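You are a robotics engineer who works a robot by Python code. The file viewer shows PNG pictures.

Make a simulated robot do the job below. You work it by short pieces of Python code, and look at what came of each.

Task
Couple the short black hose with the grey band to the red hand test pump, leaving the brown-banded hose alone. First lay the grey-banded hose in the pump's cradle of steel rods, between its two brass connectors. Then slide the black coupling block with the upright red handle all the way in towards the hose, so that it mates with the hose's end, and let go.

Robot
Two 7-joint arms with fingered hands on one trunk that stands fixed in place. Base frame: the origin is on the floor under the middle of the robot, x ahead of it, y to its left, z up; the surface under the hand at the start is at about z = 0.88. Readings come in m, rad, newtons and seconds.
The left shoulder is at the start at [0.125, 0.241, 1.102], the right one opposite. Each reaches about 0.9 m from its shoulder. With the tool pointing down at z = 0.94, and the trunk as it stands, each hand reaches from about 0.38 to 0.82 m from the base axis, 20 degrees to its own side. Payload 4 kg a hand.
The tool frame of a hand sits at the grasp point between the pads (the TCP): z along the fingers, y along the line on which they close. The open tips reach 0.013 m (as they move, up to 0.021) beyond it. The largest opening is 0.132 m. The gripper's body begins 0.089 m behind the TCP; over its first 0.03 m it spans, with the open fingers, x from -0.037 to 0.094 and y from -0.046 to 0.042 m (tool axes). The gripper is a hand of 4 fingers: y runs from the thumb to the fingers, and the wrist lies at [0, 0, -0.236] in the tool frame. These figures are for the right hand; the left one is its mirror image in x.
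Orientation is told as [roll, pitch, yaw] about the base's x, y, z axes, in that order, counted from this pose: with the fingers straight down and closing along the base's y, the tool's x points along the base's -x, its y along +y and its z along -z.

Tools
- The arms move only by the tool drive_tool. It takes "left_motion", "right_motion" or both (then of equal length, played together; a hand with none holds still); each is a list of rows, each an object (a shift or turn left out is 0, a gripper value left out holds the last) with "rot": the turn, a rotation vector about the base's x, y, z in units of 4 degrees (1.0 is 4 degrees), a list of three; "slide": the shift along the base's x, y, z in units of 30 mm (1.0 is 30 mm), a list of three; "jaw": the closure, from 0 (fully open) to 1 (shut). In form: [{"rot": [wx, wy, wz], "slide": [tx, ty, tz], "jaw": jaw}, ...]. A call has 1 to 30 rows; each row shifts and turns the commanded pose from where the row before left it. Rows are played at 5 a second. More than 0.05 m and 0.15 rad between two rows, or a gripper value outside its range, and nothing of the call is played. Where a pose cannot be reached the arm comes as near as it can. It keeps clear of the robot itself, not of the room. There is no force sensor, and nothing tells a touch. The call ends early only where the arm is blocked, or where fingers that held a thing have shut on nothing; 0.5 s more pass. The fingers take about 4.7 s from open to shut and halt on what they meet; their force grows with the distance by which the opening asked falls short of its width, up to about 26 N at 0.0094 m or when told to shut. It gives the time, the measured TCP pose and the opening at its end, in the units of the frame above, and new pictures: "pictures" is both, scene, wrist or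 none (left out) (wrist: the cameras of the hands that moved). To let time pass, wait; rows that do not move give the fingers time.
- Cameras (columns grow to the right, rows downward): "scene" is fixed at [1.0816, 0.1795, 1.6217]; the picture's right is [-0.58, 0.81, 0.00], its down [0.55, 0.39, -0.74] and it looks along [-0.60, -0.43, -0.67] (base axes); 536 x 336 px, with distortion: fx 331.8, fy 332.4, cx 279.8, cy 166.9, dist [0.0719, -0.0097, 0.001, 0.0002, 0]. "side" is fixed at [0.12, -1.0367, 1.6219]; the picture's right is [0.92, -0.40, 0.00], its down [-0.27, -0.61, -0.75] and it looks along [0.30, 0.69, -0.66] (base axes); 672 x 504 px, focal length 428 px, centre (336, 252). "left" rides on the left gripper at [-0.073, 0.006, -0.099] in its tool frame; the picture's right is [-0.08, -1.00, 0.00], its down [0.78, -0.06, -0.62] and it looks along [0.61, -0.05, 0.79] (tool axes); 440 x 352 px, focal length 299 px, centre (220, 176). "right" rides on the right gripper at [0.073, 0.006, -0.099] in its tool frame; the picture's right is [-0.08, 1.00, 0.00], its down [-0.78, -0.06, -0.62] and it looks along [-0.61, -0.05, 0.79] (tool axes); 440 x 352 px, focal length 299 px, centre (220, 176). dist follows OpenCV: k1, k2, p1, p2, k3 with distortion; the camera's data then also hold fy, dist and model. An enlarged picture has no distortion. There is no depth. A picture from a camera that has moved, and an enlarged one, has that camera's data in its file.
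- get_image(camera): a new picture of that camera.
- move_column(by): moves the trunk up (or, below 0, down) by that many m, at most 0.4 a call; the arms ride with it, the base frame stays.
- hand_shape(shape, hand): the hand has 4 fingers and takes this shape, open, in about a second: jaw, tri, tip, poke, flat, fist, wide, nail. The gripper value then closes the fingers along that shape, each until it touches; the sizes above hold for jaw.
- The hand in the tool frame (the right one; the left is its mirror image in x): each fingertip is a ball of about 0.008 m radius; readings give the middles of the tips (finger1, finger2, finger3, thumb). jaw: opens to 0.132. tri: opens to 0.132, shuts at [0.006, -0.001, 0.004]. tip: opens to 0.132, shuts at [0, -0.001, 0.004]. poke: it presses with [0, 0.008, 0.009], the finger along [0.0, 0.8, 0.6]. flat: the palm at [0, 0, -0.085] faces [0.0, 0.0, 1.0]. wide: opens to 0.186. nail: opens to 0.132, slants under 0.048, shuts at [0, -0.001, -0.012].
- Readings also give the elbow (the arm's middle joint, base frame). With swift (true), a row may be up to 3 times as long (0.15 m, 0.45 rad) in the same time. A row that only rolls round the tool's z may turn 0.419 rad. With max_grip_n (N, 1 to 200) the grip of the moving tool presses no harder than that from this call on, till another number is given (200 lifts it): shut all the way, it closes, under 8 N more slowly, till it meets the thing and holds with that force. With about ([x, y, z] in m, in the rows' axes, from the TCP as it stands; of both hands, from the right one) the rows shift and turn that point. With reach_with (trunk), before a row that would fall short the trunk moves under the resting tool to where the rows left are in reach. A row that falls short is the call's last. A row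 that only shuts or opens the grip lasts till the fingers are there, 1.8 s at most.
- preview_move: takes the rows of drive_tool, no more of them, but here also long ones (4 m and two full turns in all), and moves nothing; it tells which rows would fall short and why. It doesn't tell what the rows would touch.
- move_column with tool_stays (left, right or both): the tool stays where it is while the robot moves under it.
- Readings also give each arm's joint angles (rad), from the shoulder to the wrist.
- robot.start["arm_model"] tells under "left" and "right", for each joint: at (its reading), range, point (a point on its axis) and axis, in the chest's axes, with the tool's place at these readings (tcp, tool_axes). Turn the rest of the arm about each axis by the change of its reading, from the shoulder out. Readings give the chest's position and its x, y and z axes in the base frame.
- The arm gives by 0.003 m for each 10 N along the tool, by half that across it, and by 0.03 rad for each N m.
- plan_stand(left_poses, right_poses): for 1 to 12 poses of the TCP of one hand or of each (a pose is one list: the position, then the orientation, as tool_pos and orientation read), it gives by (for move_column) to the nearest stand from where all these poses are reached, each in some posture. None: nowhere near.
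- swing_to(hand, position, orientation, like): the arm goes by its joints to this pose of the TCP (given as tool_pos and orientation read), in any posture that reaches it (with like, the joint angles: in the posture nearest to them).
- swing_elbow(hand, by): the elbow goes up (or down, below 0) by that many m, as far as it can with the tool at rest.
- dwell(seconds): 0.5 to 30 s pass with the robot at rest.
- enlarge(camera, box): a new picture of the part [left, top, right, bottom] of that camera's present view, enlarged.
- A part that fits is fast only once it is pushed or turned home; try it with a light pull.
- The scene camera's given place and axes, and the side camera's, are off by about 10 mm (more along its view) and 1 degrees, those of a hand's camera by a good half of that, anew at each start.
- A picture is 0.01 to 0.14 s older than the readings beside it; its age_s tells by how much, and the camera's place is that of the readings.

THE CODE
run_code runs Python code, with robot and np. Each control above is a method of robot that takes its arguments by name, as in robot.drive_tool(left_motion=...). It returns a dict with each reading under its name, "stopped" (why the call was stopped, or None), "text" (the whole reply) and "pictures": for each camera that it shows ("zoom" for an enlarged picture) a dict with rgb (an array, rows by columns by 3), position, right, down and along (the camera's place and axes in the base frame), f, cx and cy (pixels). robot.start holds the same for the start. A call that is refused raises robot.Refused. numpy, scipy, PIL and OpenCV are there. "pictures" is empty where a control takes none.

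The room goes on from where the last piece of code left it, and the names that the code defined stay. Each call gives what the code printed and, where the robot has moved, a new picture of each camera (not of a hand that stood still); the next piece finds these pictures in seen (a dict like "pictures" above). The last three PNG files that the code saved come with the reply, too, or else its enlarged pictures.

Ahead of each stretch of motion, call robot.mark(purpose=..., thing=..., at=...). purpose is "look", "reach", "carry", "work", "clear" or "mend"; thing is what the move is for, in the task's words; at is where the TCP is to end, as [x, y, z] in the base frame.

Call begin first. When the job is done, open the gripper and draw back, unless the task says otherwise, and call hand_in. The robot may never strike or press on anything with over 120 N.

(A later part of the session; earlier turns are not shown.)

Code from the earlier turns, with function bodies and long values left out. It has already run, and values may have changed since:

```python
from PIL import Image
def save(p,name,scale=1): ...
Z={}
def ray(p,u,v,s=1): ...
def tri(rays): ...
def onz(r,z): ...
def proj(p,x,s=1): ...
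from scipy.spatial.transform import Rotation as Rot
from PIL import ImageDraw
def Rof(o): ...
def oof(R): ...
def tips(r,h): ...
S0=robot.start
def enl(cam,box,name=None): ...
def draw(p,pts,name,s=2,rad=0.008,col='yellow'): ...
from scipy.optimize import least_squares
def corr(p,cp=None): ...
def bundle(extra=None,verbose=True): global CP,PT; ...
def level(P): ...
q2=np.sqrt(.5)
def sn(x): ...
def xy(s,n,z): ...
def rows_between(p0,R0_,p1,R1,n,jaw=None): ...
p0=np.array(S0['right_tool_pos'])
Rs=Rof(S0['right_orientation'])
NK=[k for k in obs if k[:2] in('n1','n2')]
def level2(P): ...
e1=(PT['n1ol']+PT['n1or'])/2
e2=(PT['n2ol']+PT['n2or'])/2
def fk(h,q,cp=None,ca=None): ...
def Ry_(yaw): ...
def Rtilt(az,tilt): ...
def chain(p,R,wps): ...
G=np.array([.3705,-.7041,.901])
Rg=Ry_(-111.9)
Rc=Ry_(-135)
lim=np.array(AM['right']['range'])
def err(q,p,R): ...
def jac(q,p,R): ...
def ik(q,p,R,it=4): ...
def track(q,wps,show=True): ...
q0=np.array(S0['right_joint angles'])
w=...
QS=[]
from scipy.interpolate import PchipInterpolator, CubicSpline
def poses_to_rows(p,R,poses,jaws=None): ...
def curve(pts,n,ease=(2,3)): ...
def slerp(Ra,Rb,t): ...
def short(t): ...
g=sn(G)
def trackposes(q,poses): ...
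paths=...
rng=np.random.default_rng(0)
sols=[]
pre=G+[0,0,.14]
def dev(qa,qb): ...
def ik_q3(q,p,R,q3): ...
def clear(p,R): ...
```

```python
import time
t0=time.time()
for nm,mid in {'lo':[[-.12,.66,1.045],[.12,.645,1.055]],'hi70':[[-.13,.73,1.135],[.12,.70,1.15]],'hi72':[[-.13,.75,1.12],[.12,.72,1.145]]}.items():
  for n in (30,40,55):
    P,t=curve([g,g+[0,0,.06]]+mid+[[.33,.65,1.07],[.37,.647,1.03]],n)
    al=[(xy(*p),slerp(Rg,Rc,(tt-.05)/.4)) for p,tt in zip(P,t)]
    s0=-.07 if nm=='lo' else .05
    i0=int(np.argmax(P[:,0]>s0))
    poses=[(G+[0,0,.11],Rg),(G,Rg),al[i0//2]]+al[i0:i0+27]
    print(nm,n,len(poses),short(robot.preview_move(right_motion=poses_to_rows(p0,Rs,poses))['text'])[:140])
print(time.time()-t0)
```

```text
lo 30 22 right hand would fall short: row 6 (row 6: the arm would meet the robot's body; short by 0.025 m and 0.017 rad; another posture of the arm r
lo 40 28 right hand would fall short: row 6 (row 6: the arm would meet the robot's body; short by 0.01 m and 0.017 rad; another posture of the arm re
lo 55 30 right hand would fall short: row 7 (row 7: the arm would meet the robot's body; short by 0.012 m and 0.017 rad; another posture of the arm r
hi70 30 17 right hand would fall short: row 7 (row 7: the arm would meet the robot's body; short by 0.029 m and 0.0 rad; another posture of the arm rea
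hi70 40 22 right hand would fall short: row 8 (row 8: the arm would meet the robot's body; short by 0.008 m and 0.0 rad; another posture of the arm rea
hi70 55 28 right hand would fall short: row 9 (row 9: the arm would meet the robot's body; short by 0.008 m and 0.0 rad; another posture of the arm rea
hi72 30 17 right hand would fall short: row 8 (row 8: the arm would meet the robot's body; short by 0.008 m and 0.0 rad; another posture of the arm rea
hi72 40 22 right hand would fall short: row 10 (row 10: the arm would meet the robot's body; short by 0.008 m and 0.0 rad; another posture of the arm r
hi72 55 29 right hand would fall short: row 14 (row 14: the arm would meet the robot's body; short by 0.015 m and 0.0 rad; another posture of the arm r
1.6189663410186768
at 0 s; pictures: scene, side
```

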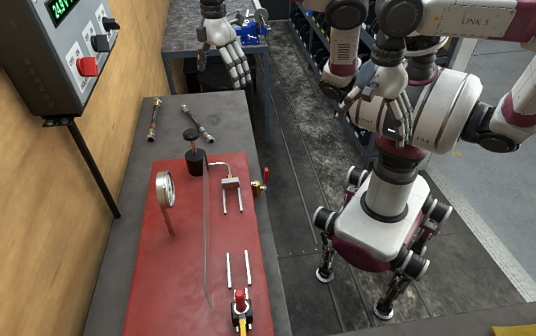

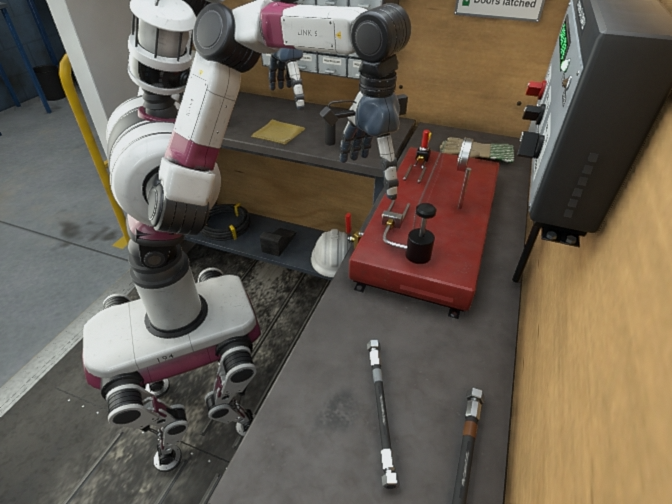

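```python
CMD=[p0.copy(),Rs.copy()]
def rep(r):
    print('stopped',r['stopped'],'clock',r['clock']);print('pos',r['right_tool_pos'],'sn',sn(r['right_tool_pos']),'ori',np.degrees(r['right_orientation']),'open',r['right_opening']);print('tips',r['right_fingertips']);print('q',r['right_joint angles'],'elbow',r['right_elbow'],'chest',r['chest position'])
def go(poses,jaws=None,check=True,**kw):
    global LAST
    rows=poses_to_rows(CMD[0],CMD[1],poses,jaws)
    print('max step',max(np.linalg.norm(r['slide']) for r in rows)*.03,max(np.linalg.norm(r['rot']) for r in rows)*np.radians(4),len(rows))
    if check:
        t=robot.preview_move(right_motion=rows)['text']
        if 'would fall short: row' in t: print('NOT MOVED',t);return None
    r=robot.drive_tool(right_motion=rows,**kw);CMD[0],CMD[1]=np.array(poses[-1][0]),poses[-1][1];LAST=r;rep(r);return r
G=np.array([.3705,-.7040,.901])
P,t=curve([p0,[.41,-.61,1.14],G+[0,0,.12],G+[0,0,.055]],20,ease=(2,3))
robot.mark(purpose='reach',thing='grey-banded hose',at=[float(v) for v in G])
r=go([(p,slerp(Rs,Rg,tt/.86)) for p,tt in zip(P,t)],jaws=np.minimum(.64,(np.arange(20)+1)*.04))
print(r['text'])
```

```text
max step 0.024681304850008412 0.12970267631994423 20
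stopped None clock 4.5
pos [0.3688, -0.7038, 0.9547] sn [-0.2369  0.7584  0.9547] ori [  -0.2865   -0.1146 -111.956 ] open 0.0472
tips [[0.0232, 0.0322, 0.0051], [0.0004, 0.0322, 0.005], [-0.0235, 0.032, 0.0041], [-0.0001, -0.0336, 0.0029]]
q [2.386, 0.368, -1.431, 1.466, 1.03, -1.321, -1.347] elbow [0.3961, -0.3899, 1.2554] chest [0.1048, 0.0001, 1.1102]
clock: 4.5
left_tool_pos: [0.4597, 0.0004, 1.2098]
left_orientation: [-0.001, 0.0, 0.001]
left_opening: 0.132
left_shape: jaw
left_fingertips: [[-0.0227, 0.0745, 0.0059], [0.0, 0.0739, 0.0046], [0.023, 0.0737, 0.0052], [0.0003, -0.0754, 0.005]]
left_joint angles: [2.955, 0.157, 1.145, 1.438, -0.499, -1.623, 2.63]
left_elbow: [0.2942, 0.2669, 1.4043]
right_tool_pos: [0.3688, -0.7038, 0.9547]
right_orientation: [-0.005, -0.002, -1.954]
right_opening: 0.0472
right_shape: jaw
right_fingertips: [[0.0232, 0.0322, 0.0051], [0.0004, 0.0322, 0.005], [-0.0235, 0.032, 0.0041], [-0.0001, -0.0336, 0.0029]]
right_joint angles: [2.386, 0.368, -1.431, 1.466, 1.03, -1.321, -1.347]
right_elbow: [0.3961, -0.3899, 1.2554]
right joints allow a turn about the tool's z of: [4.363, -2.094]
trunk travel left (down, up): [-0.119, 0.232]
chest position: [0.1048, 0.0001, 1.1102]
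chest axes: [[0.9576, 0.0, -0.288], [0.0, 1.0, 0.0], [0.288, 0.0, 0.9576]]
at 5 s; pictures: scene, right, side
```

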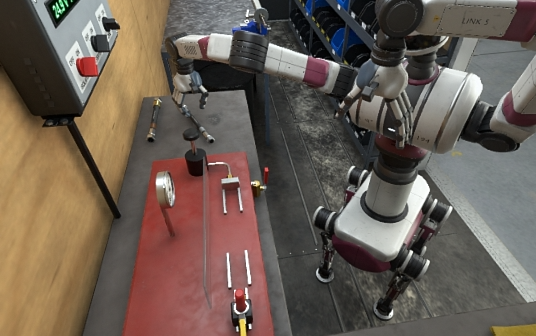

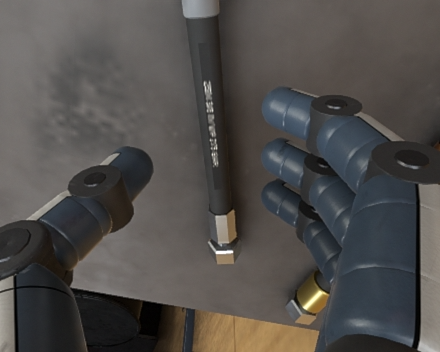

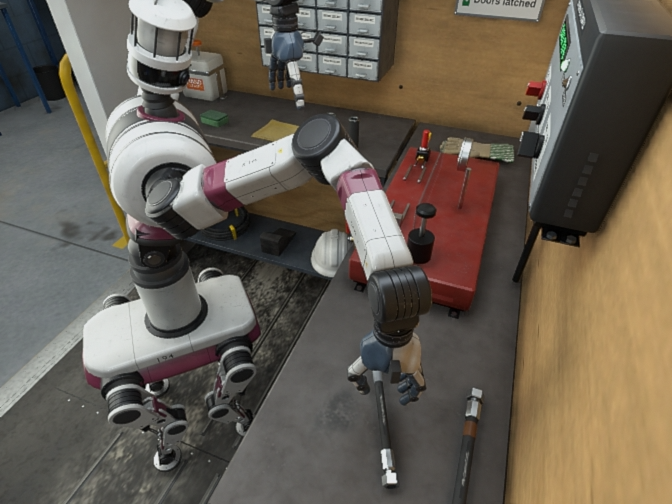

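```python
S1=r;T1=tips(r,'right')
Z['r2']=dict(seen['right'],cam='right');Z['d6']=enl('side',[335,330,445,420]);Z['s6']=enl('scene',[155,62,235,150])
draw(corr(Z['r2']),list(T1),'a.png',s=3)
im=Image.open('a.png');d=ImageDraw.Draw(im)
for k in NK:
    u,v=proj(corr(Z['r2']),PT[k],3);d.ellipse([u-2,v-2,u+2,v+2],fill='red')
for tt in np.linspace(0,1,21):
    x=e1+(e2-e1)*tt;x[2]=.892;u,v=proj(corr(Z['r2']),x,3);d.ellipse([u-2,v-2,u+2,v+2],fill='lime')
im.save('a.png')
draw(corr(Z['d6']),T1,'b.png');draw(corr(Z['s6']),T1,'c.png')
```

```text
at 5 s; pictures: a.png, b.png, c.png
```

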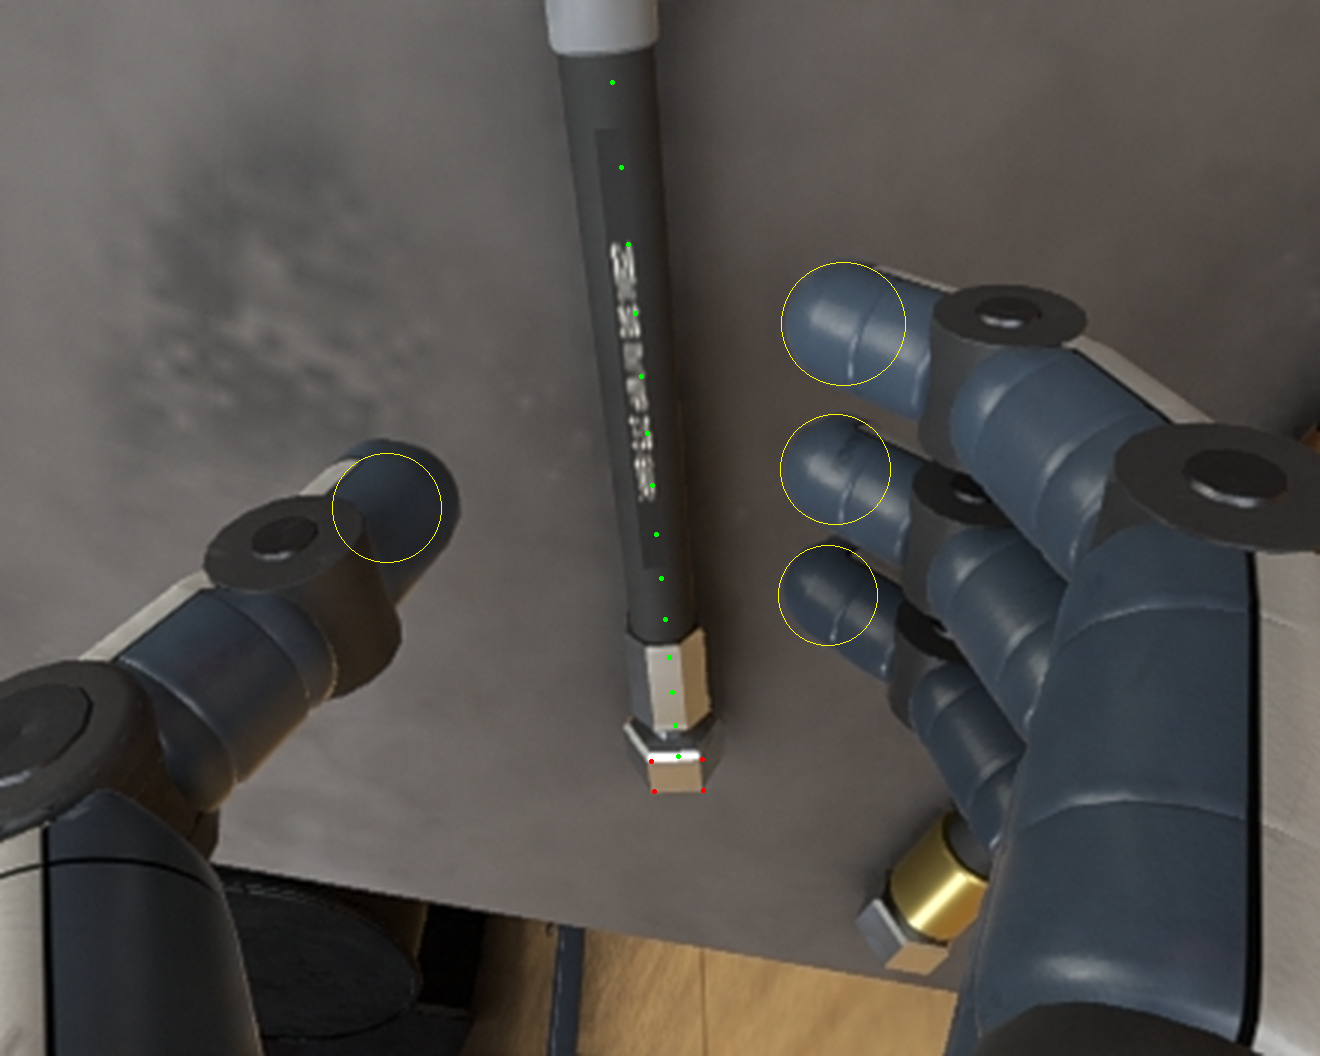

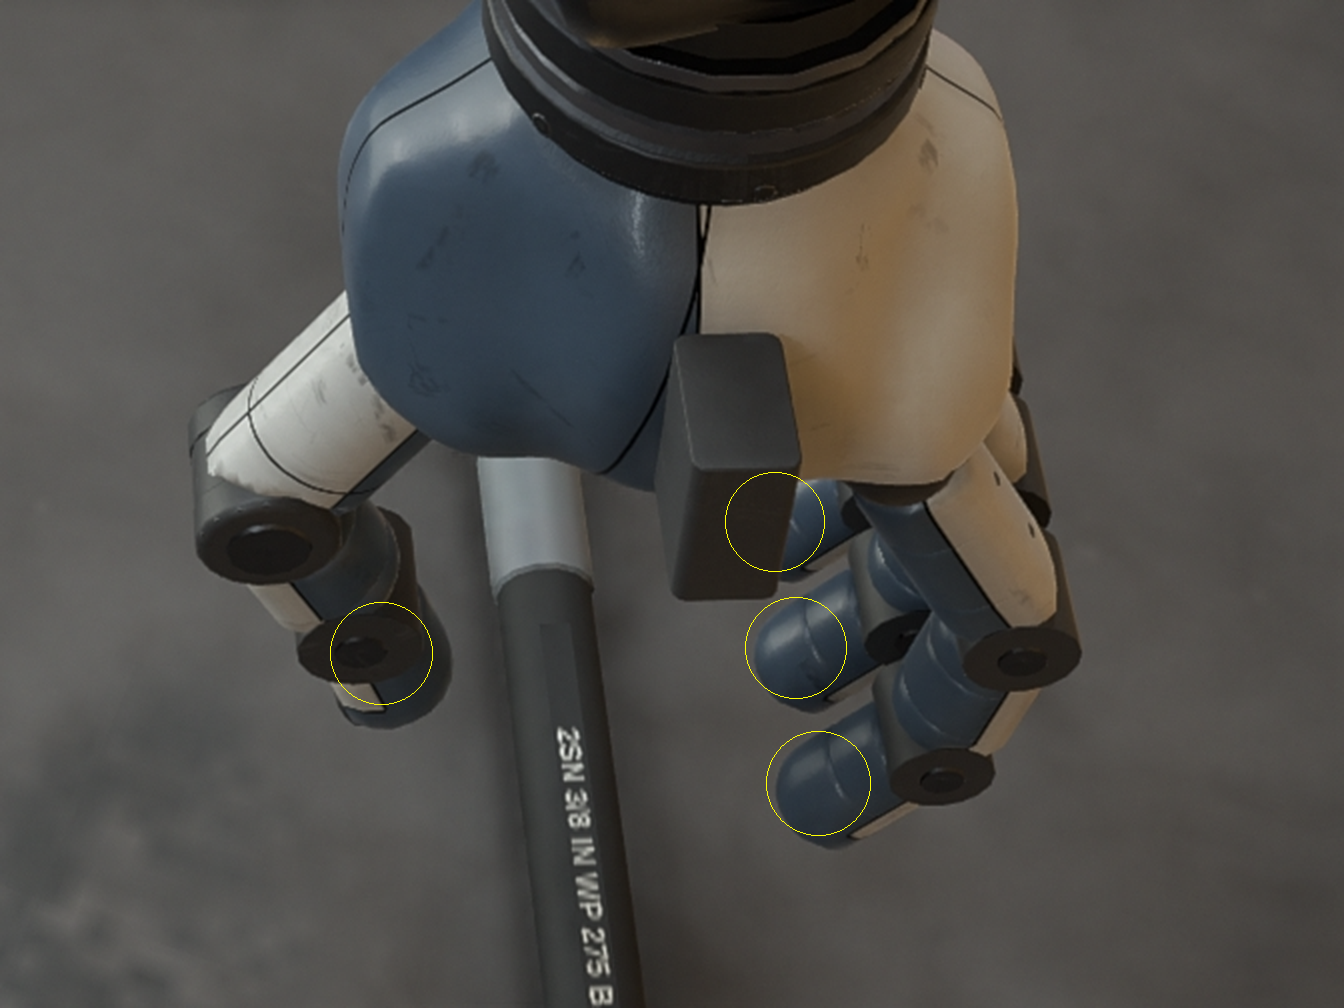

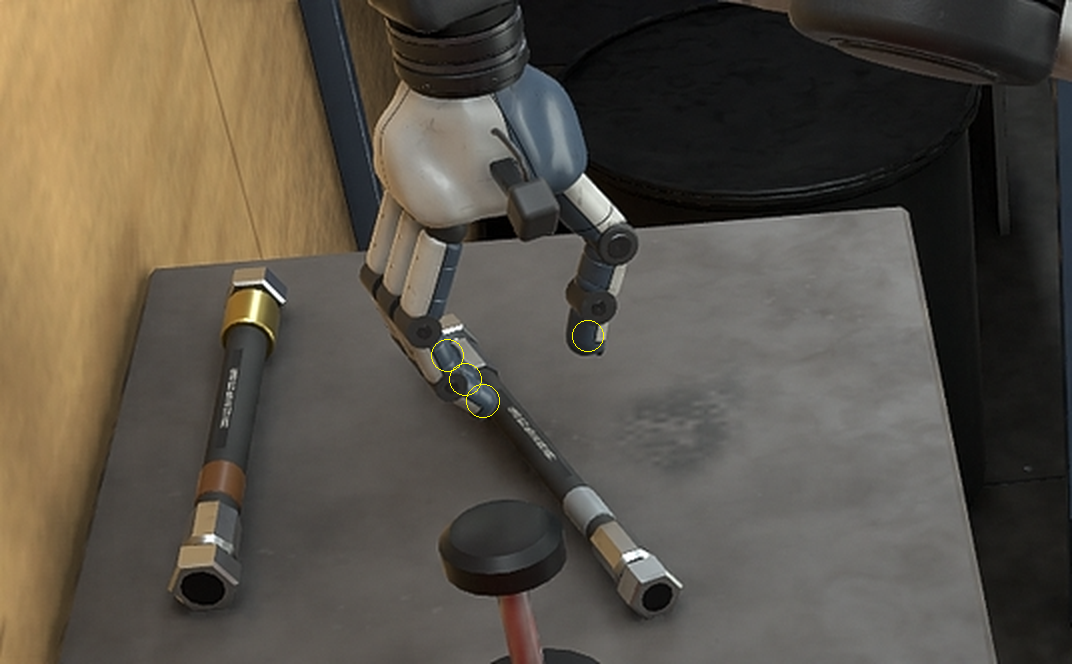

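```python
def tool(r,x): return Rof(r['right_orientation']).T@(np.array(x)-np.array(r['right_tool_pos']))
def T(o): return tri([ray(corr(Z[c]),u,v,s) for c,u,v,s in o])
for nm,o in {'f1 DIP':[('r2',1010,312,3),('s6',462,383,2)],'f1 PIP':[('r2',1237,476,3),('s6',423,331,2)],'th IP':[('r2',286,538,3),('s6',599,307,2)],'th MCP':[('r2',35,722,3),('s6',621,243,2)]}.items():
    x,e=T(o);print(nm,tool(S1,x),np.array(e))
def onx(r,key,u,v,s,x):
    o,d=ray(corr(Z[key]),u,v,s);o=tool(r,o);d=Rof(r['right_orientation']).T@d;return o+d*(x-o[0])/d[0]
print('f3 DIP',onx(S1,'d6',941,780,2,-.032),'edge',onx(S1,'d6',995,772,2,-.032))
print('f3 PIP',onx(S1,'d6',1022,660,2,-.0325),'edge',onx(S1,'d6',1081,652,2,-.0325))
print('f1 MCP',onx(S1,'s6',449,230,2,.023))
print('open: f3 PIP',onx(S0,'sR',565,347,2,-.0325),'DIP',onx(S0,'sR',608,471,2,-.032),'MCP',onx(S0,'sR',487,160,2,-.023))
print('thumb MCP edge',onx(S1,'d6',196,545,2,-.012))
# guard's faces
for k,u,v in (('s3',263,298),('s3',281,298),('s3',264,100),('s3',280,100),('s2',207,70),('s2',223,70),('s2',210,600),('s2',228,600)):
    print(k,sn(onz(ray(corr(Z[k]),u,v,2),1.0495)))
for k in ['A','B','Cm','Dm','Cb','Db','stop_hr','stop_hg','handle','guard_b','guard_bb','guard_p']: print(k,sn(PT[k]))
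```

```text
f1 DIP [ 0.0344  0.0442 -0.016 ] [0.0012 0.0012]
f1 PIP [ 0.0318  0.0546 -0.0456] [0.0009 0.0009]
th IP [ 0.0114 -0.0379 -0.0182] [0.0001 0.0001]
th MCP [ 0.0106 -0.0545 -0.0466] [0.0017 0.0017]
f3 DIP [-0.032   0.0475 -0.011 ] edge [-0.032   0.0554 -0.0129]
f3 PIP [-0.0325  0.0548 -0.0448] edge [-0.0325  0.0633 -0.0465]
f1 MCP [ 0.023   0.0305 -0.0881]
open: f3 PIP [-0.0325  0.0598 -0.0489] DIP [-0.032   0.0702 -0.0165] MCP [-0.023   0.0299 -0.0883]
thumb MCP edge [-0.012  -0.0649 -0.0476]
s3 [0.5499 0.7128 1.0495]
s3 [0.5506 0.7083 1.0495]
s3 [0.4918 0.7122 1.0495]
s3 [0.4926 0.708  1.0495]
s2 [0.1763 0.7128 1.0495]
s2 [0.1771 0.708  1.0495]
s2 [0.3869 0.7129 1.0495]
s2 [0.3877 0.7084 1.0495]
A [0.3106 0.6689 0.9689]
B [0.31   0.6269 0.9686]
Cm [0.4322 0.6689 0.9691]
Dm [0.4322 0.6266 0.969 ]
Cb [0.5169 0.6688 0.9688]
Db [0.5168 0.6268 0.9688]
stop_hr [0.2234 0.6244 0.991 ]
stop_hg [0.2237 0.6712 0.9911]
handle [0.5783 0.6476 1.0546]
guard_b [0.5505 0.7104 1.0491]
guard_bb [0.5502 0.711  0.9596]
guard_p [0.172  0.7109 1.0491]
at 5 s; pictures: none, as the robot has not moved
```

```python
robot.mark(purpose='reach',thing='grey-banded hose',at=[.3698,-.7042,.895])
a=CMD[0].copy();b=a+np.array([.001,-.0004,-.0597])
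fr=[.17,.42,.67,.86,.96,1,1,1]
r=go([(a+(b-a)*f,Rg) for f in fr],jaws=[.65,.67,.69,.71,.73,.76,1,1],max_grip_n=20)
S2=r
Z['d7']=enl('side',[335,335,445,425]);Z['s7']=enl('scene',[155,75,235,150])
save(Z['d7'],'a.png',2);save(Z['s7'],'b.png',2)
Z['r3']=dict(robot.get_image(camera='right')['pictures']['right'],cam='right');draw(corr(Z['r3']),tips(r,'right'),'c.png',s=3)
```

```text
max step 0.014927428613126988 3.08083274603249e-17 8
stopped None clock 7.8
pos [0.3707, -0.7042, 0.8947] sn [-0.2358  0.7601  0.8947] ori [  -0.2865   -0.1146 -111.7841] open 0.0112
tips [[0.023, 0.0115, 0.0049], [0.0003, 0.0113, 0.0047], [-0.0233, 0.013, 0.0054], [0.0003, -0.0157, 0.0031]]
q [2.318, 0.403, -1.332, 1.494, 1.091, -1.216, -1.375] elbow [0.4028, -0.4025, 1.23] chest [0.1055, 0.0007, 1.1083]
at 8 s; pictures: scene, right, side, a.png, b.png, c.png
```

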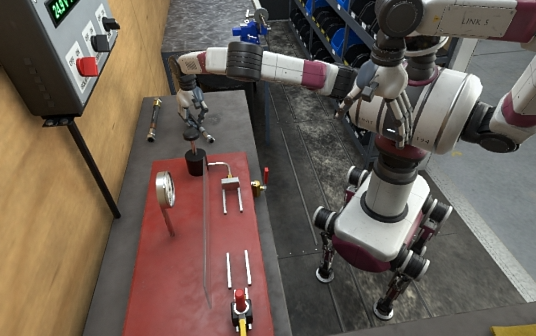

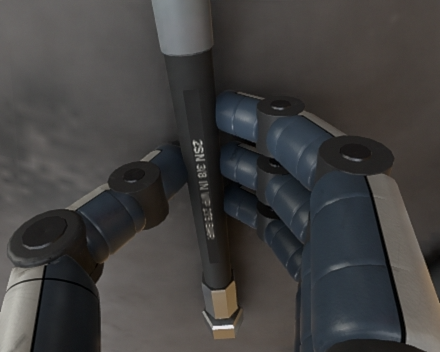

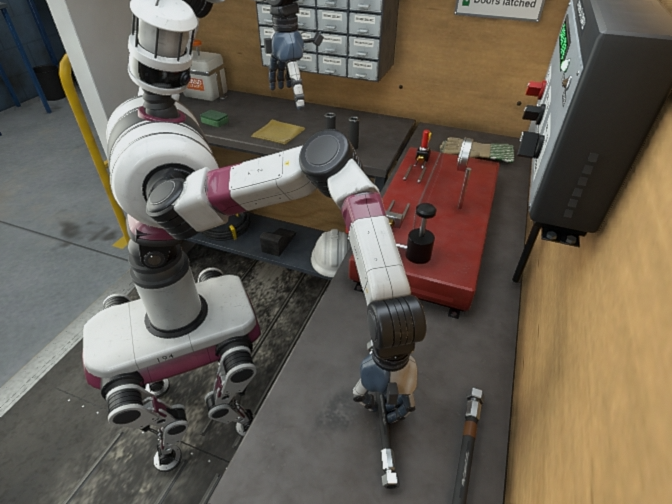

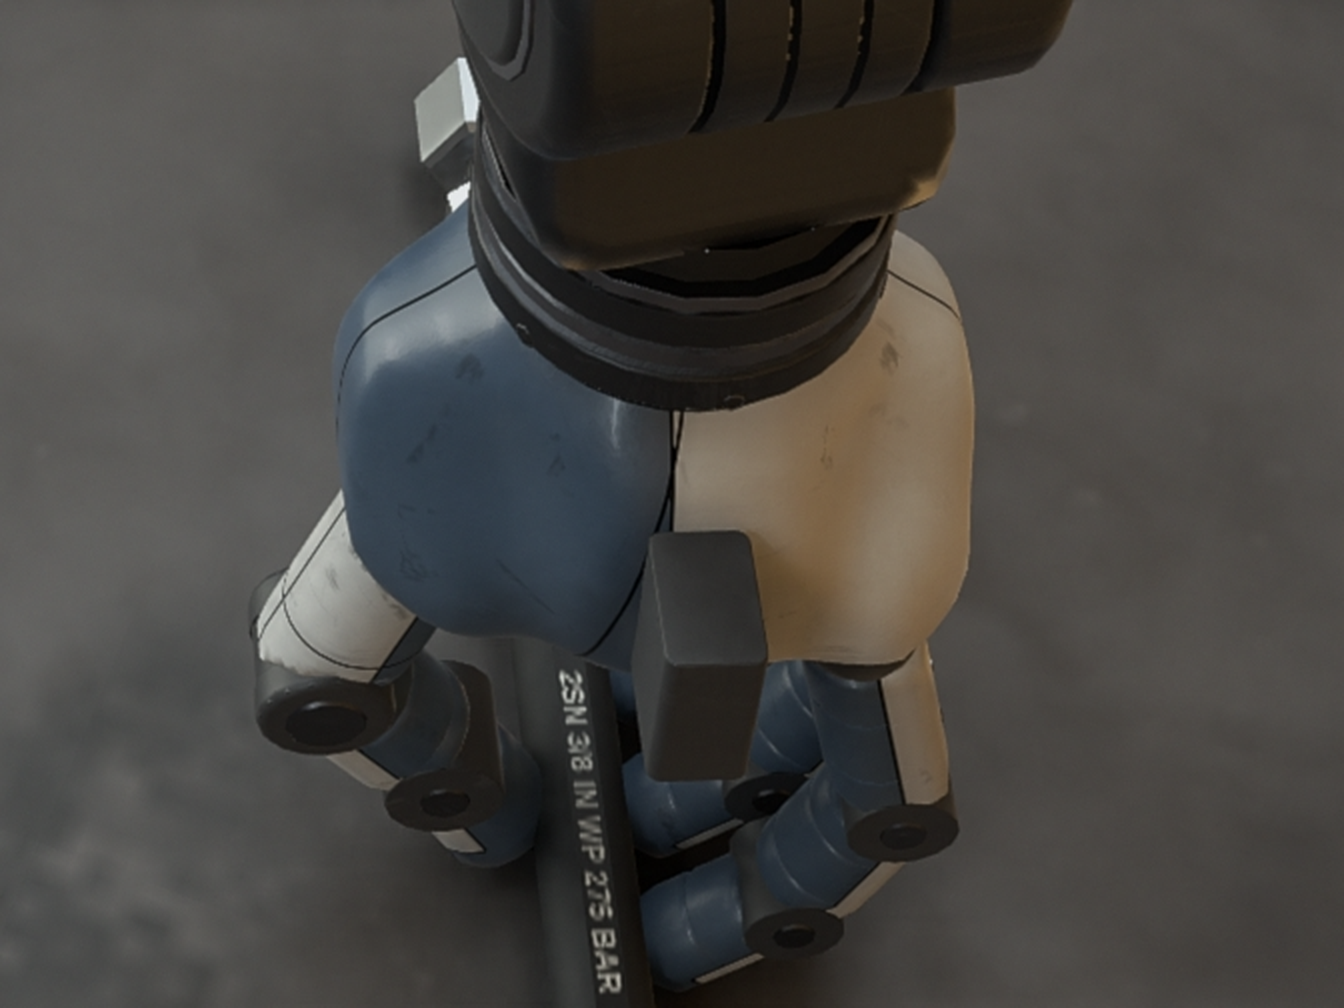

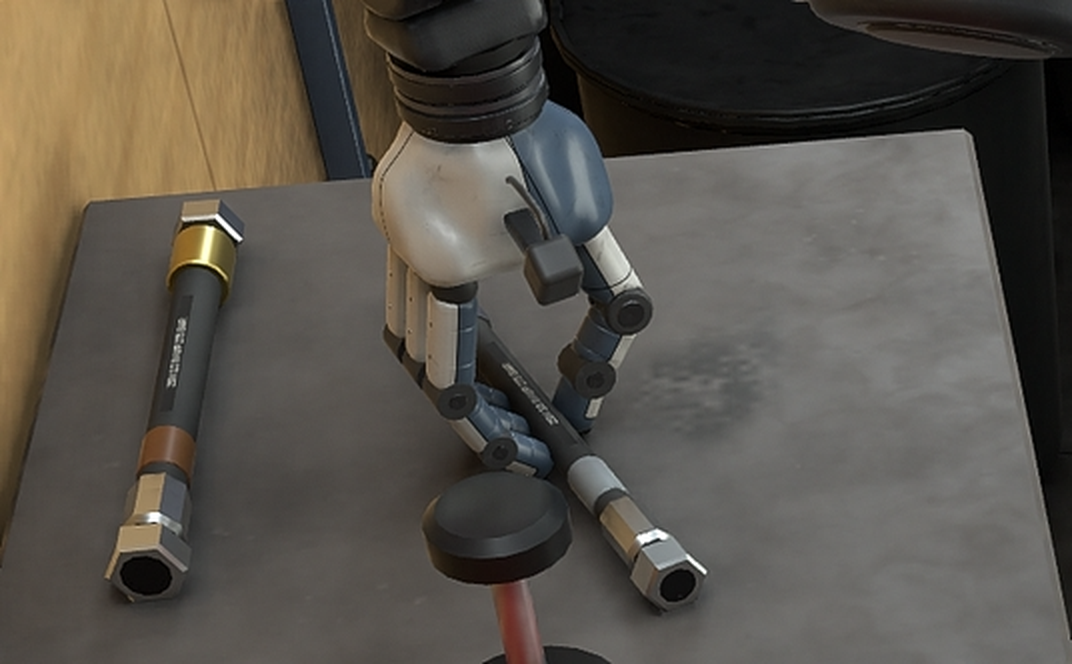

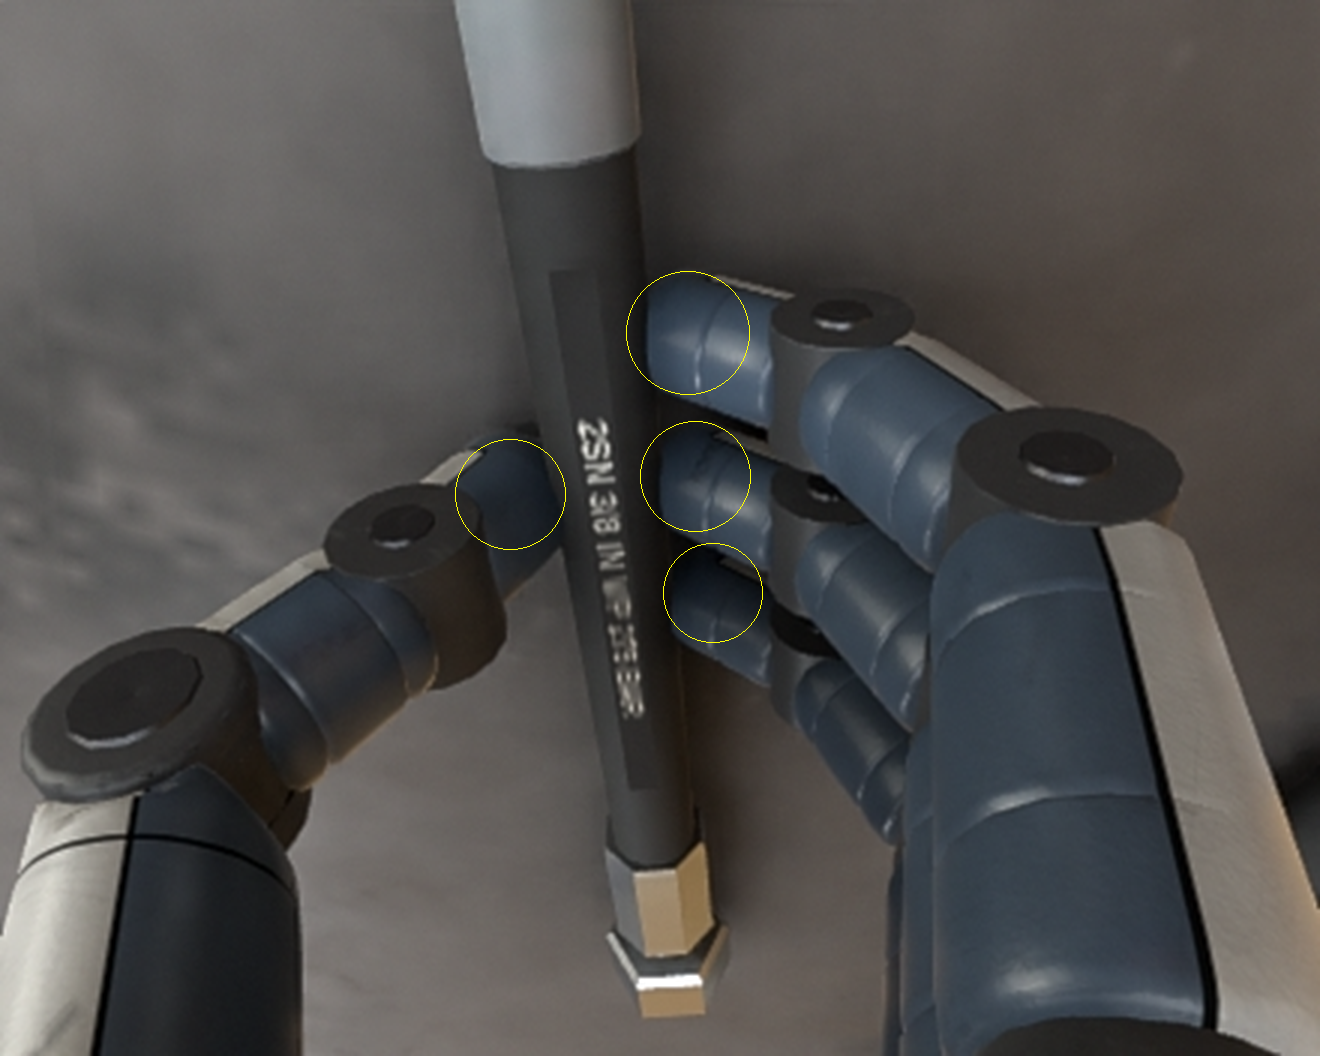

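```python
Z['h3']=enl('side',[360,440,420,500]);Z['s8']=enl('scene',[185,120,230,150])
save(Z['h3'],'a.png',2);save(Z['s8'],'b.png',2)
print('f3 PIP edge',onx(S2,'d7',959,826,2,-.0325))
for u,v in ((688,554),(659,563)):
    o,d=ray(corr(Z['s7']),u,v,2);hd=(e1-e2)/np.linalg.norm(e1-e2);x=o+d*((e1-o)@hd)/(d@hd);print(x,tool(S2,x))
sv=np.array([q2,q2,0]);nv_=np.array([q2,-q2,0])
def lean(R,deg): return Rot.from_rotvec(sv*np.radians(deg)).as_matrix()@R
Rp=lean(Rc,-6);print('tool z in s,n',sn(Rp[:,2]))
g=sn(CMD[0])
for nm,mid in {'lo':[[-.12,.66,1.045],[.12,.64,1.055]],'lo2':[[-.12,.675,1.06],[.12,.65,1.085]],'hi70':[[-.13,.73,1.125],[.12,.70,1.145]],'vhi':[[-.13,.74,1.14],[.12,.70,1.19]]}.items():
    P,t=curve([g,g+[0,0,.06]]+mid+[[.33,.645,1.06],[.37,.645,1.02]],30)
    poses=[(xy(*p),lean(slerp(Rg,Rc,(tt-.05)/.4),-6*np.clip((tt-.5)/.4,0,1))) for p,tt in zip(P,t)]
    print(nm,short(robot.preview_move(right_motion=poses_to_rows(*CMD,poses))['text']))
```

```text
f3 PIP edge [-0.0325  0.0521 -0.0406]
[ 0.4159 -0.5722  0.9039] [ 0.1393 -0.007  -0.0095]
[ 0.4278 -0.5769  0.9046] [ 0.1393  0.0057 -0.0102]
tool z in s,n [ 0.      0.1045 -0.9945]
lo right hand would fall short: row 17 (row 17: the arm would meet the robot's body; short by 0.027 m and 0.017 rad; another posture of the arm reaches the last pose; with reach_with the robot looks for 
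lo2 every row is in reach
hi70 right hand would fall short: row 21 (row 21: the arm would meet the robot's body; short by 0.019 m and 0.0 rad; another posture of the arm reaches the last pose; with reach_with the robot looks for a 
vhi right hand would fall short: row 21 (row 21: the arm would meet the robot's body; short by 0.01 m and 0.0 rad; another posture of the arm reaches the last pose; with reach_with the robot looks for a p
at 8 s; pictures: scene, side, a.png, b.png
```

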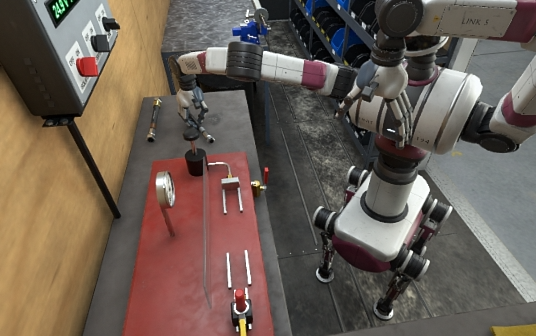

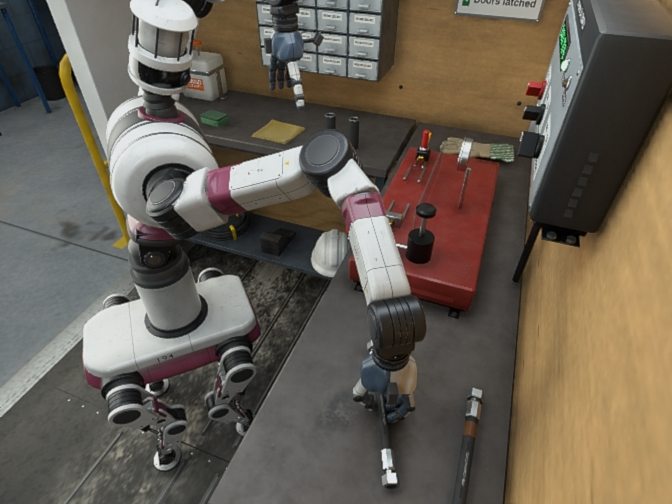

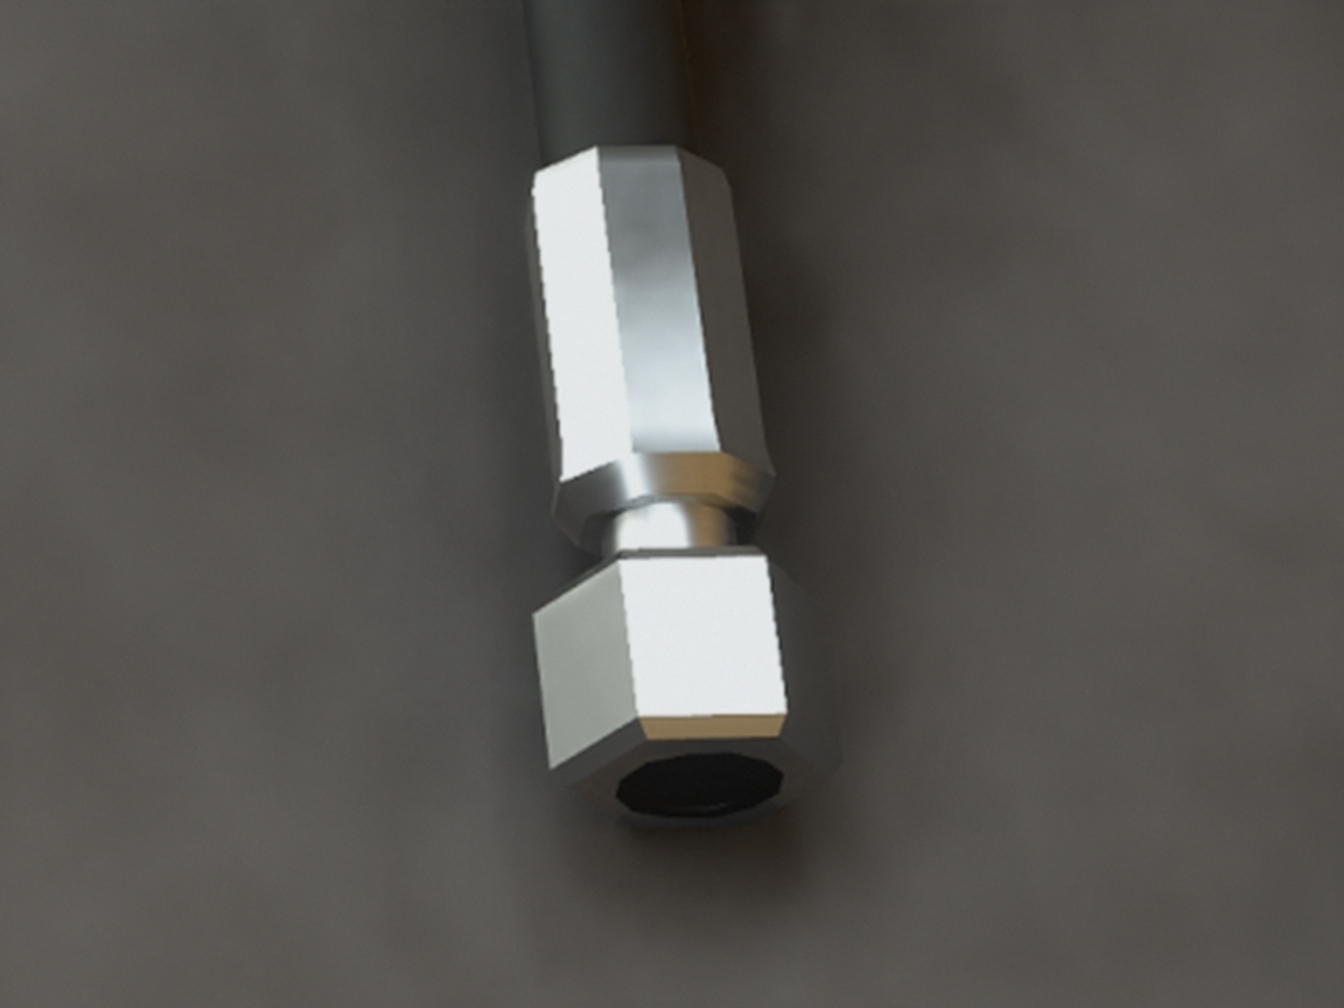

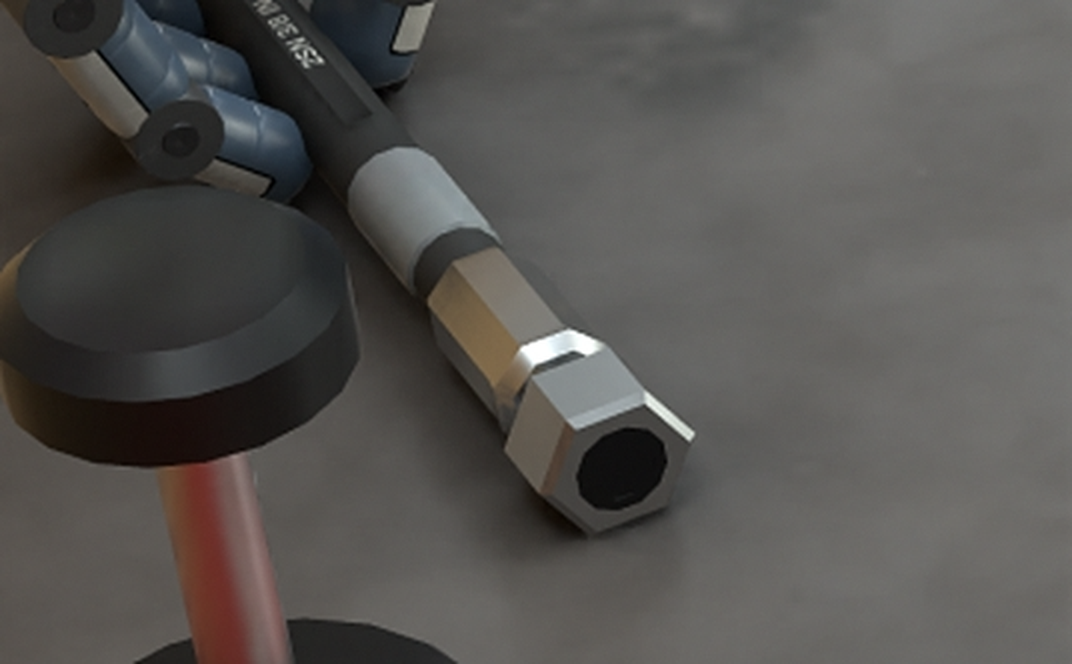

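```python
cands={}
for n1,z1 in ((.675,1.06),(.66,1.06)):
  for n2 in (.63,.64,.65):
    for z2 in (1.07,1.085,1.10):
        P,t=curve([g,g+[0,0,.06],[-.12,n1,z1],[.12,n2,z2],[.33,.643,1.06],[.375,.645,1.02]],30)
        poses=[(xy(*p),lean(slerp(Rg,Rc,(tt-.05)/.33),-6*np.clip((tt-.5)/.4,0,1))) for p,tt in zip(P,t)]
        D=[clear(*p) for p in poses];cands[(n1,n2,z2)]=poses
        print(n1,n2,z2,{k:round(min(d[k] for d in D),3).item() for k in D[0]},short(robot.preview_move(right_motion=poses_to_rows(*CMD,poses))['text'])[:115].replace('right hand would fall short','').replace("the arm would meet the robot's",''))
```

```text
0.675 0.63 1.07 {'knob': 0.034, 'guard': 0.022, 'stop': 0.008, 'gauge': 0.08, 'top': 0.037} : row 17, 18, 19, 20, 21, 22, 23, 24, 25, 26 (row 17:  bod
0.675 0.63 1.085 {'knob': 0.037, 'guard': 0.022, 'stop': 0.008, 'gauge': 0.08, 'top': 0.037} : row 17, 18, 19, 20, 21, 22, 23, 25 (row 17:  body; short
0.675 0.63 1.1 {'knob': 0.043, 'guard': 0.022, 'stop': 0.008, 'gauge': 0.08, 'top': 0.037} : row 16, 17, 18, 19, 20, 21, 22, 23, 24, 25, 26 (row 16: 
0.675 0.64 1.07 {'knob': 0.024, 'guard': 0.022, 'stop': 0.008, 'gauge': 0.08, 'top': 0.037} : row 19, 20, 21, 22, 23 (row 19:  body; short by 0.018 m 
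0.675 0.64 1.085 {'knob': 0.028, 'guard': 0.022, 'stop': 0.008, 'gauge': 0.08, 'top': 0.037} : row 18, 19, 20, 21, 22, 23, 24, 25 (row 18:  body; short
0.675 0.64 1.1 {'knob': 0.036, 'guard': 0.022, 'stop': 0.008, 'gauge': 0.08, 'top': 0.037} : row 17, 18, 19, 20, 21, 22, 23, 24, 25, 26 (row 17:  bod
0.675 0.65 1.07 {'knob': 0.014, 'guard': 0.022, 'stop': 0.008, 'gauge': 0.08, 'top': 0.037} every row is in reach
0.675 0.65 1.085 {'knob': 0.019, 'guard': 0.022, 'stop': 0.008, 'gauge': 0.08, 'top': 0.037} every row is in reach
0.675 0.65 1.1 {'knob': 0.029, 'guard': 0.022, 'stop': 0.008, 'gauge': 0.08, 'top': 0.037} : row 17 (row 17:  body; short by 0.018 m and 0.0 rad; ano
0.66 0.63 1.07 {'knob': 0.034, 'guard': 0.022, 'stop': 0.008, 'gauge': 0.08, 'top': 0.037} : row 17, 18, 19, 20, 21, 22, 23, 24, 25, 26 (row 17:  bod
0.66 0.63 1.085 {'knob': 0.038, 'guard': 0.022, 'stop': 0.008, 'gauge': 0.08, 'top': 0.037} : row 17, 18, 19, 20, 21, 22, 23, 24, 25, 26, 27 (row 17: 
0.66 0.63 1.1 {'knob': 0.044, 'guard': 0.022, 'stop': 0.008, 'gauge': 0.08, 'top': 0.037} : row 16, 17, 18, 19, 20, 22, 23 (row 16:  body; short by 
0.66 0.64 1.07 {'knob': 0.024, 'guard': 0.022, 'stop': 0.008, 'gauge': 0.08, 'top': 0.037} : row 19, 20, 21, 22, 23 (row 19:  body; short by 0.019 m 
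0.66 0.64 1.085 {'knob': 0.029, 'guard': 0.022, 'stop': 0.008, 'gauge': 0.08, 'top': 0.037} : row 18, 19, 20, 21, 22, 23, 24, 25, 26 (row 18:  body; s
0.66 0.64 1.1 {'knob': 0.037, 'guard': 0.022, 'stop': 0.008, 'gauge': 0.08, 'top': 0.037} : row 17, 18, 19, 20, 21, 22, 23, 24, 25, 26 (row 17:  bod
0.66 0.65 1.07 {'knob': 0.014, 'guard': 0.022, 'stop': 0.008, 'gauge': 0.079, 'top': 0.037} every row is in reach
0.66 0.65 1.085 {'knob': 0.02, 'guard': 0.022, 'stop': 0.008, 'gauge': 0.079, 'top': 0.037} every row is in reach
0.66 0.65 1.1 {'knob': 0.03, 'guard': 0.022, 'stop': 0.008, 'gauge': 0.079, 'top': 0.037} every row is in reach
at 8 s; pictures: scene, side
```

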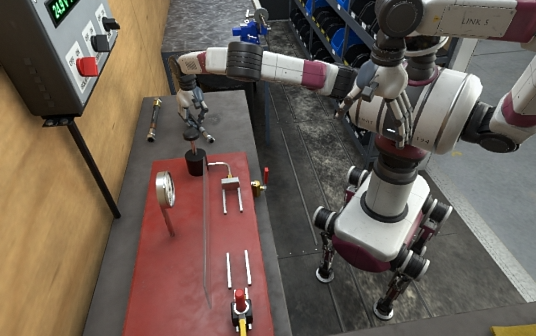

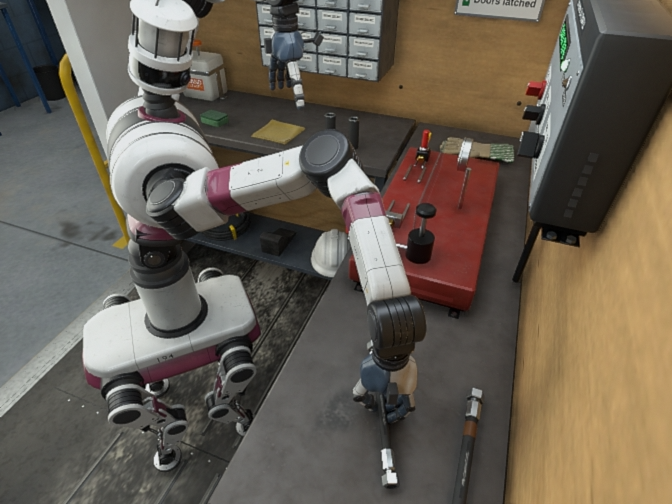

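```python
def bestq2(p,R):
    r=least_squares(lambda x:np.r_[err(x,p,R),0.05*(x[0]-2.95)],[2.9,-.3,-1,1.6,.5,-1.3,-.3]);return r.x[1]
cands={}
for n2,z2 in ((.66,1.10),(.665,1.11),(.67,1.115),(.675,1.12),(.68,1.13),(.69,1.135)):
  for n1,z1 in ((.68,1.06),(.69,1.075),(.70,1.09),(.68,1.09)):
        P,t=curve([g,g+[0,0,.06],[-.12,n1,z1],[.12,n2,z2],[.32,.648,1.075],[.374,.646,1.025]],30)
        poses=[(xy(*p),lean(slerp(Rg,Rc,(tt-.05)/.33),-6*np.clip((tt-.7)/.28,0,1))) for p,tt in zip(P,t)]
        D=[clear(*p) for p in poses];cands[(n1,z1,n2,z2)]=poses
        print((n1,z1,n2,z2),[round(min(d[k] for d in D),3).item() for k in D[0]],round(min(bestq2(*p) for p in poses[14:22:2]),2),short(robot.preview_move(right_motion=poses_to_rows(*CMD,poses))['text'])[:115].replace('right hand would fall short','').replace("the arm would meet the robot's",''))
```

```text
(0.68, 1.06, 0.66, 1.1) [0.019, 0.021, 0.012, 0.071, 0.042] -0.21 every row is in reach
(0.69, 1.075, 0.66, 1.1) [0.018, 0.021, 0.012, 0.071, 0.042] -0.21 every row is in reach
(0.7, 1.09, 0.66, 1.1) [0.016, 0.021, 0.012, 0.071, 0.042] -0.21 every row is in reach
(0.68, 1.09, 0.66, 1.1) [0.019, 0.021, 0.012, 0.071, 0.042] -0.21 every row is in reach
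(0.68, 1.06, 0.665, 1.11) [0.014, 0.021, 0.012, 0.07, 0.042] -0.2 every row is in reach
(0.69, 1.075, 0.665, 1.11) [0.013, 0.021, 0.012, 0.07, 0.042] -0.2 every row is in reach
(0.7, 1.09, 0.665, 1.11) [0.013, 0.021, 0.012, 0.07, 0.042] -0.2 every row is in reach
(0.68, 1.09, 0.665, 1.11) [0.015, 0.021, 0.012, 0.07, 0.042] -0.2 every row is in reach
(0.68, 1.06, 0.67, 1.115) [0.01, 0.021, 0.012, 0.069, 0.042] -0.18 every row is in reach
(0.69, 1.075, 0.67, 1.115) [0.01, 0.021, 0.012, 0.069, 0.042] -0.18 every row is in reach
(0.7, 1.09, 0.67, 1.115) [0.009, 0.021, 0.012, 0.069, 0.042] -0.18 every row is in reach
(0.68, 1.09, 0.67, 1.115) [0.011, 0.021, 0.012, 0.068, 0.042] -0.18 every row is in reach
(0.68, 1.06, 0.675, 1.12) [0.009, 0.021, 0.012, 0.067, 0.042] -0.17 every row is in reach
(0.69, 1.075, 0.675, 1.12) [0.008, 0.021, 0.012, 0.068, 0.042] -0.16 every row is in reach
(0.7, 1.09, 0.675, 1.12) [0.008, 0.021, 0.012, 0.068, 0.042] -0.16 every row is in reach
(0.68, 1.09, 0.675, 1.12) [0.01, 0.021, 0.012, 0.067, 0.042] -0.17 every row is in reach
(0.68, 1.06, 0.68, 1.13) [0.013, 0.021, 0.012, 0.065, 0.042] -0.16 every row is in reach
(0.69, 1.075, 0.68, 1.13) [0.01, 0.021, 0.012, 0.066, 0.042] -0.15 every row is in reach
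(0.7, 1.09, 0.68, 1.13) [0.007, 0.021, 0.012, 0.067, 0.042] -0.14 every row is in reach
(0.68, 1.09, 0.68, 1.13) [0.015, 0.021, 0.012, 0.065, 0.042] -0.16 every row is in reach
(0.68, 1.06, 0.69, 1.135) [0.009, 0.021, 0.012, 0.062, 0.042] -0.12 every row is in reach
(0.69, 1.075, 0.69, 1.135) [0.005, 0.021, 0.012, 0.062, 0.042] -0.12 every row is in reach
(0.7, 1.09, 0.69, 1.135) [0.003, 0.021, 0.012, 0.063, 0.042] -0.11 every row is in reach
(0.68, 1.09, 0.69, 1.135) [0.013, 0.021, 0.012, 0.062, 0.042] -0.12 every row is in reach
at 8 s; pictures: scene, side
```

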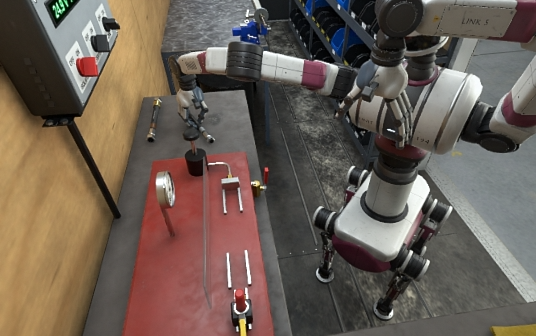

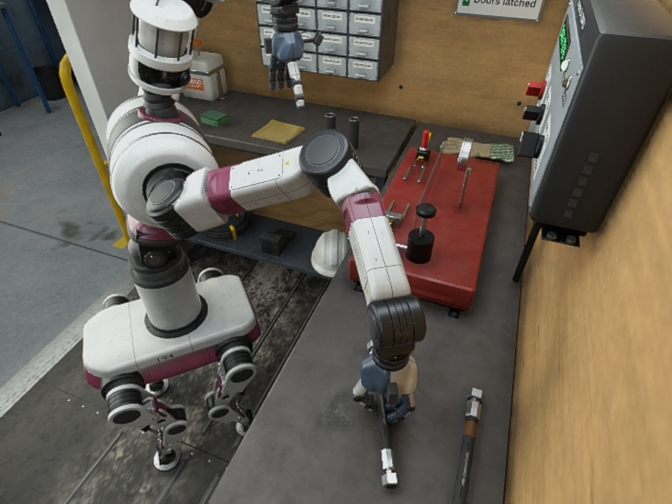

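```python
for key in ((.66,1.07,.655,1.10),(.66,1.08,.658,1.11),(.665,1.10,.665,1.13),(.67,1.11,.67,1.14),(.68,1.12,.68,1.145),(.69,1.125,.68,1.15)):
        n1,z1,n2,z2=key
        P,t=curve([g,g+[0,0,.06],[-.12,n1,z1],[.12,n2,z2],[.32,.646,1.075],[.374,.646,1.025]],30)
        poses=[(xy(*p),lean(slerp(Rg,Rc,(tt-.05)/.33),-6*np.clip((tt-.7)/.28,0,1))) for p,tt in zip(P,t)]
        D=[clear(*p) for p in poses];cands[key]=poses
        print(key,[round(min(d[k] for d in D),3).item() for k in D[0]],round(min(bestq2(*p) for p in poses[12:24:2]),2),short(robot.preview_move(right_motion=poses_to_rows(*CMD,poses))['text'])[:115])
```

```text
(0.66, 1.07, 0.655, 1.1) [0.025, 0.021, 0.012, 0.074, 0.042] -0.24 every row is in reach
(0.66, 1.08, 0.658, 1.11) [0.022, 0.021, 0.012, 0.073, 0.042] -0.23 every row is in reach
(0.665, 1.1, 0.665, 1.13) [0.024, 0.021, 0.012, 0.071, 0.042] -0.22 every row is in reach
(0.67, 1.11, 0.67, 1.14) [0.028, 0.021, 0.012, 0.07, 0.042] -0.2 every row is in reach
(0.68, 1.12, 0.68, 1.145) [0.027, 0.021, 0.012, 0.069, 0.042] -0.16 every row is in reach
(0.69, 1.125, 0.68, 1.15) [0.028, 0.021, 0.012, 0.07, 0.042] -0.15 every row is in reach
at 8 s; pictures: scene, side
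```

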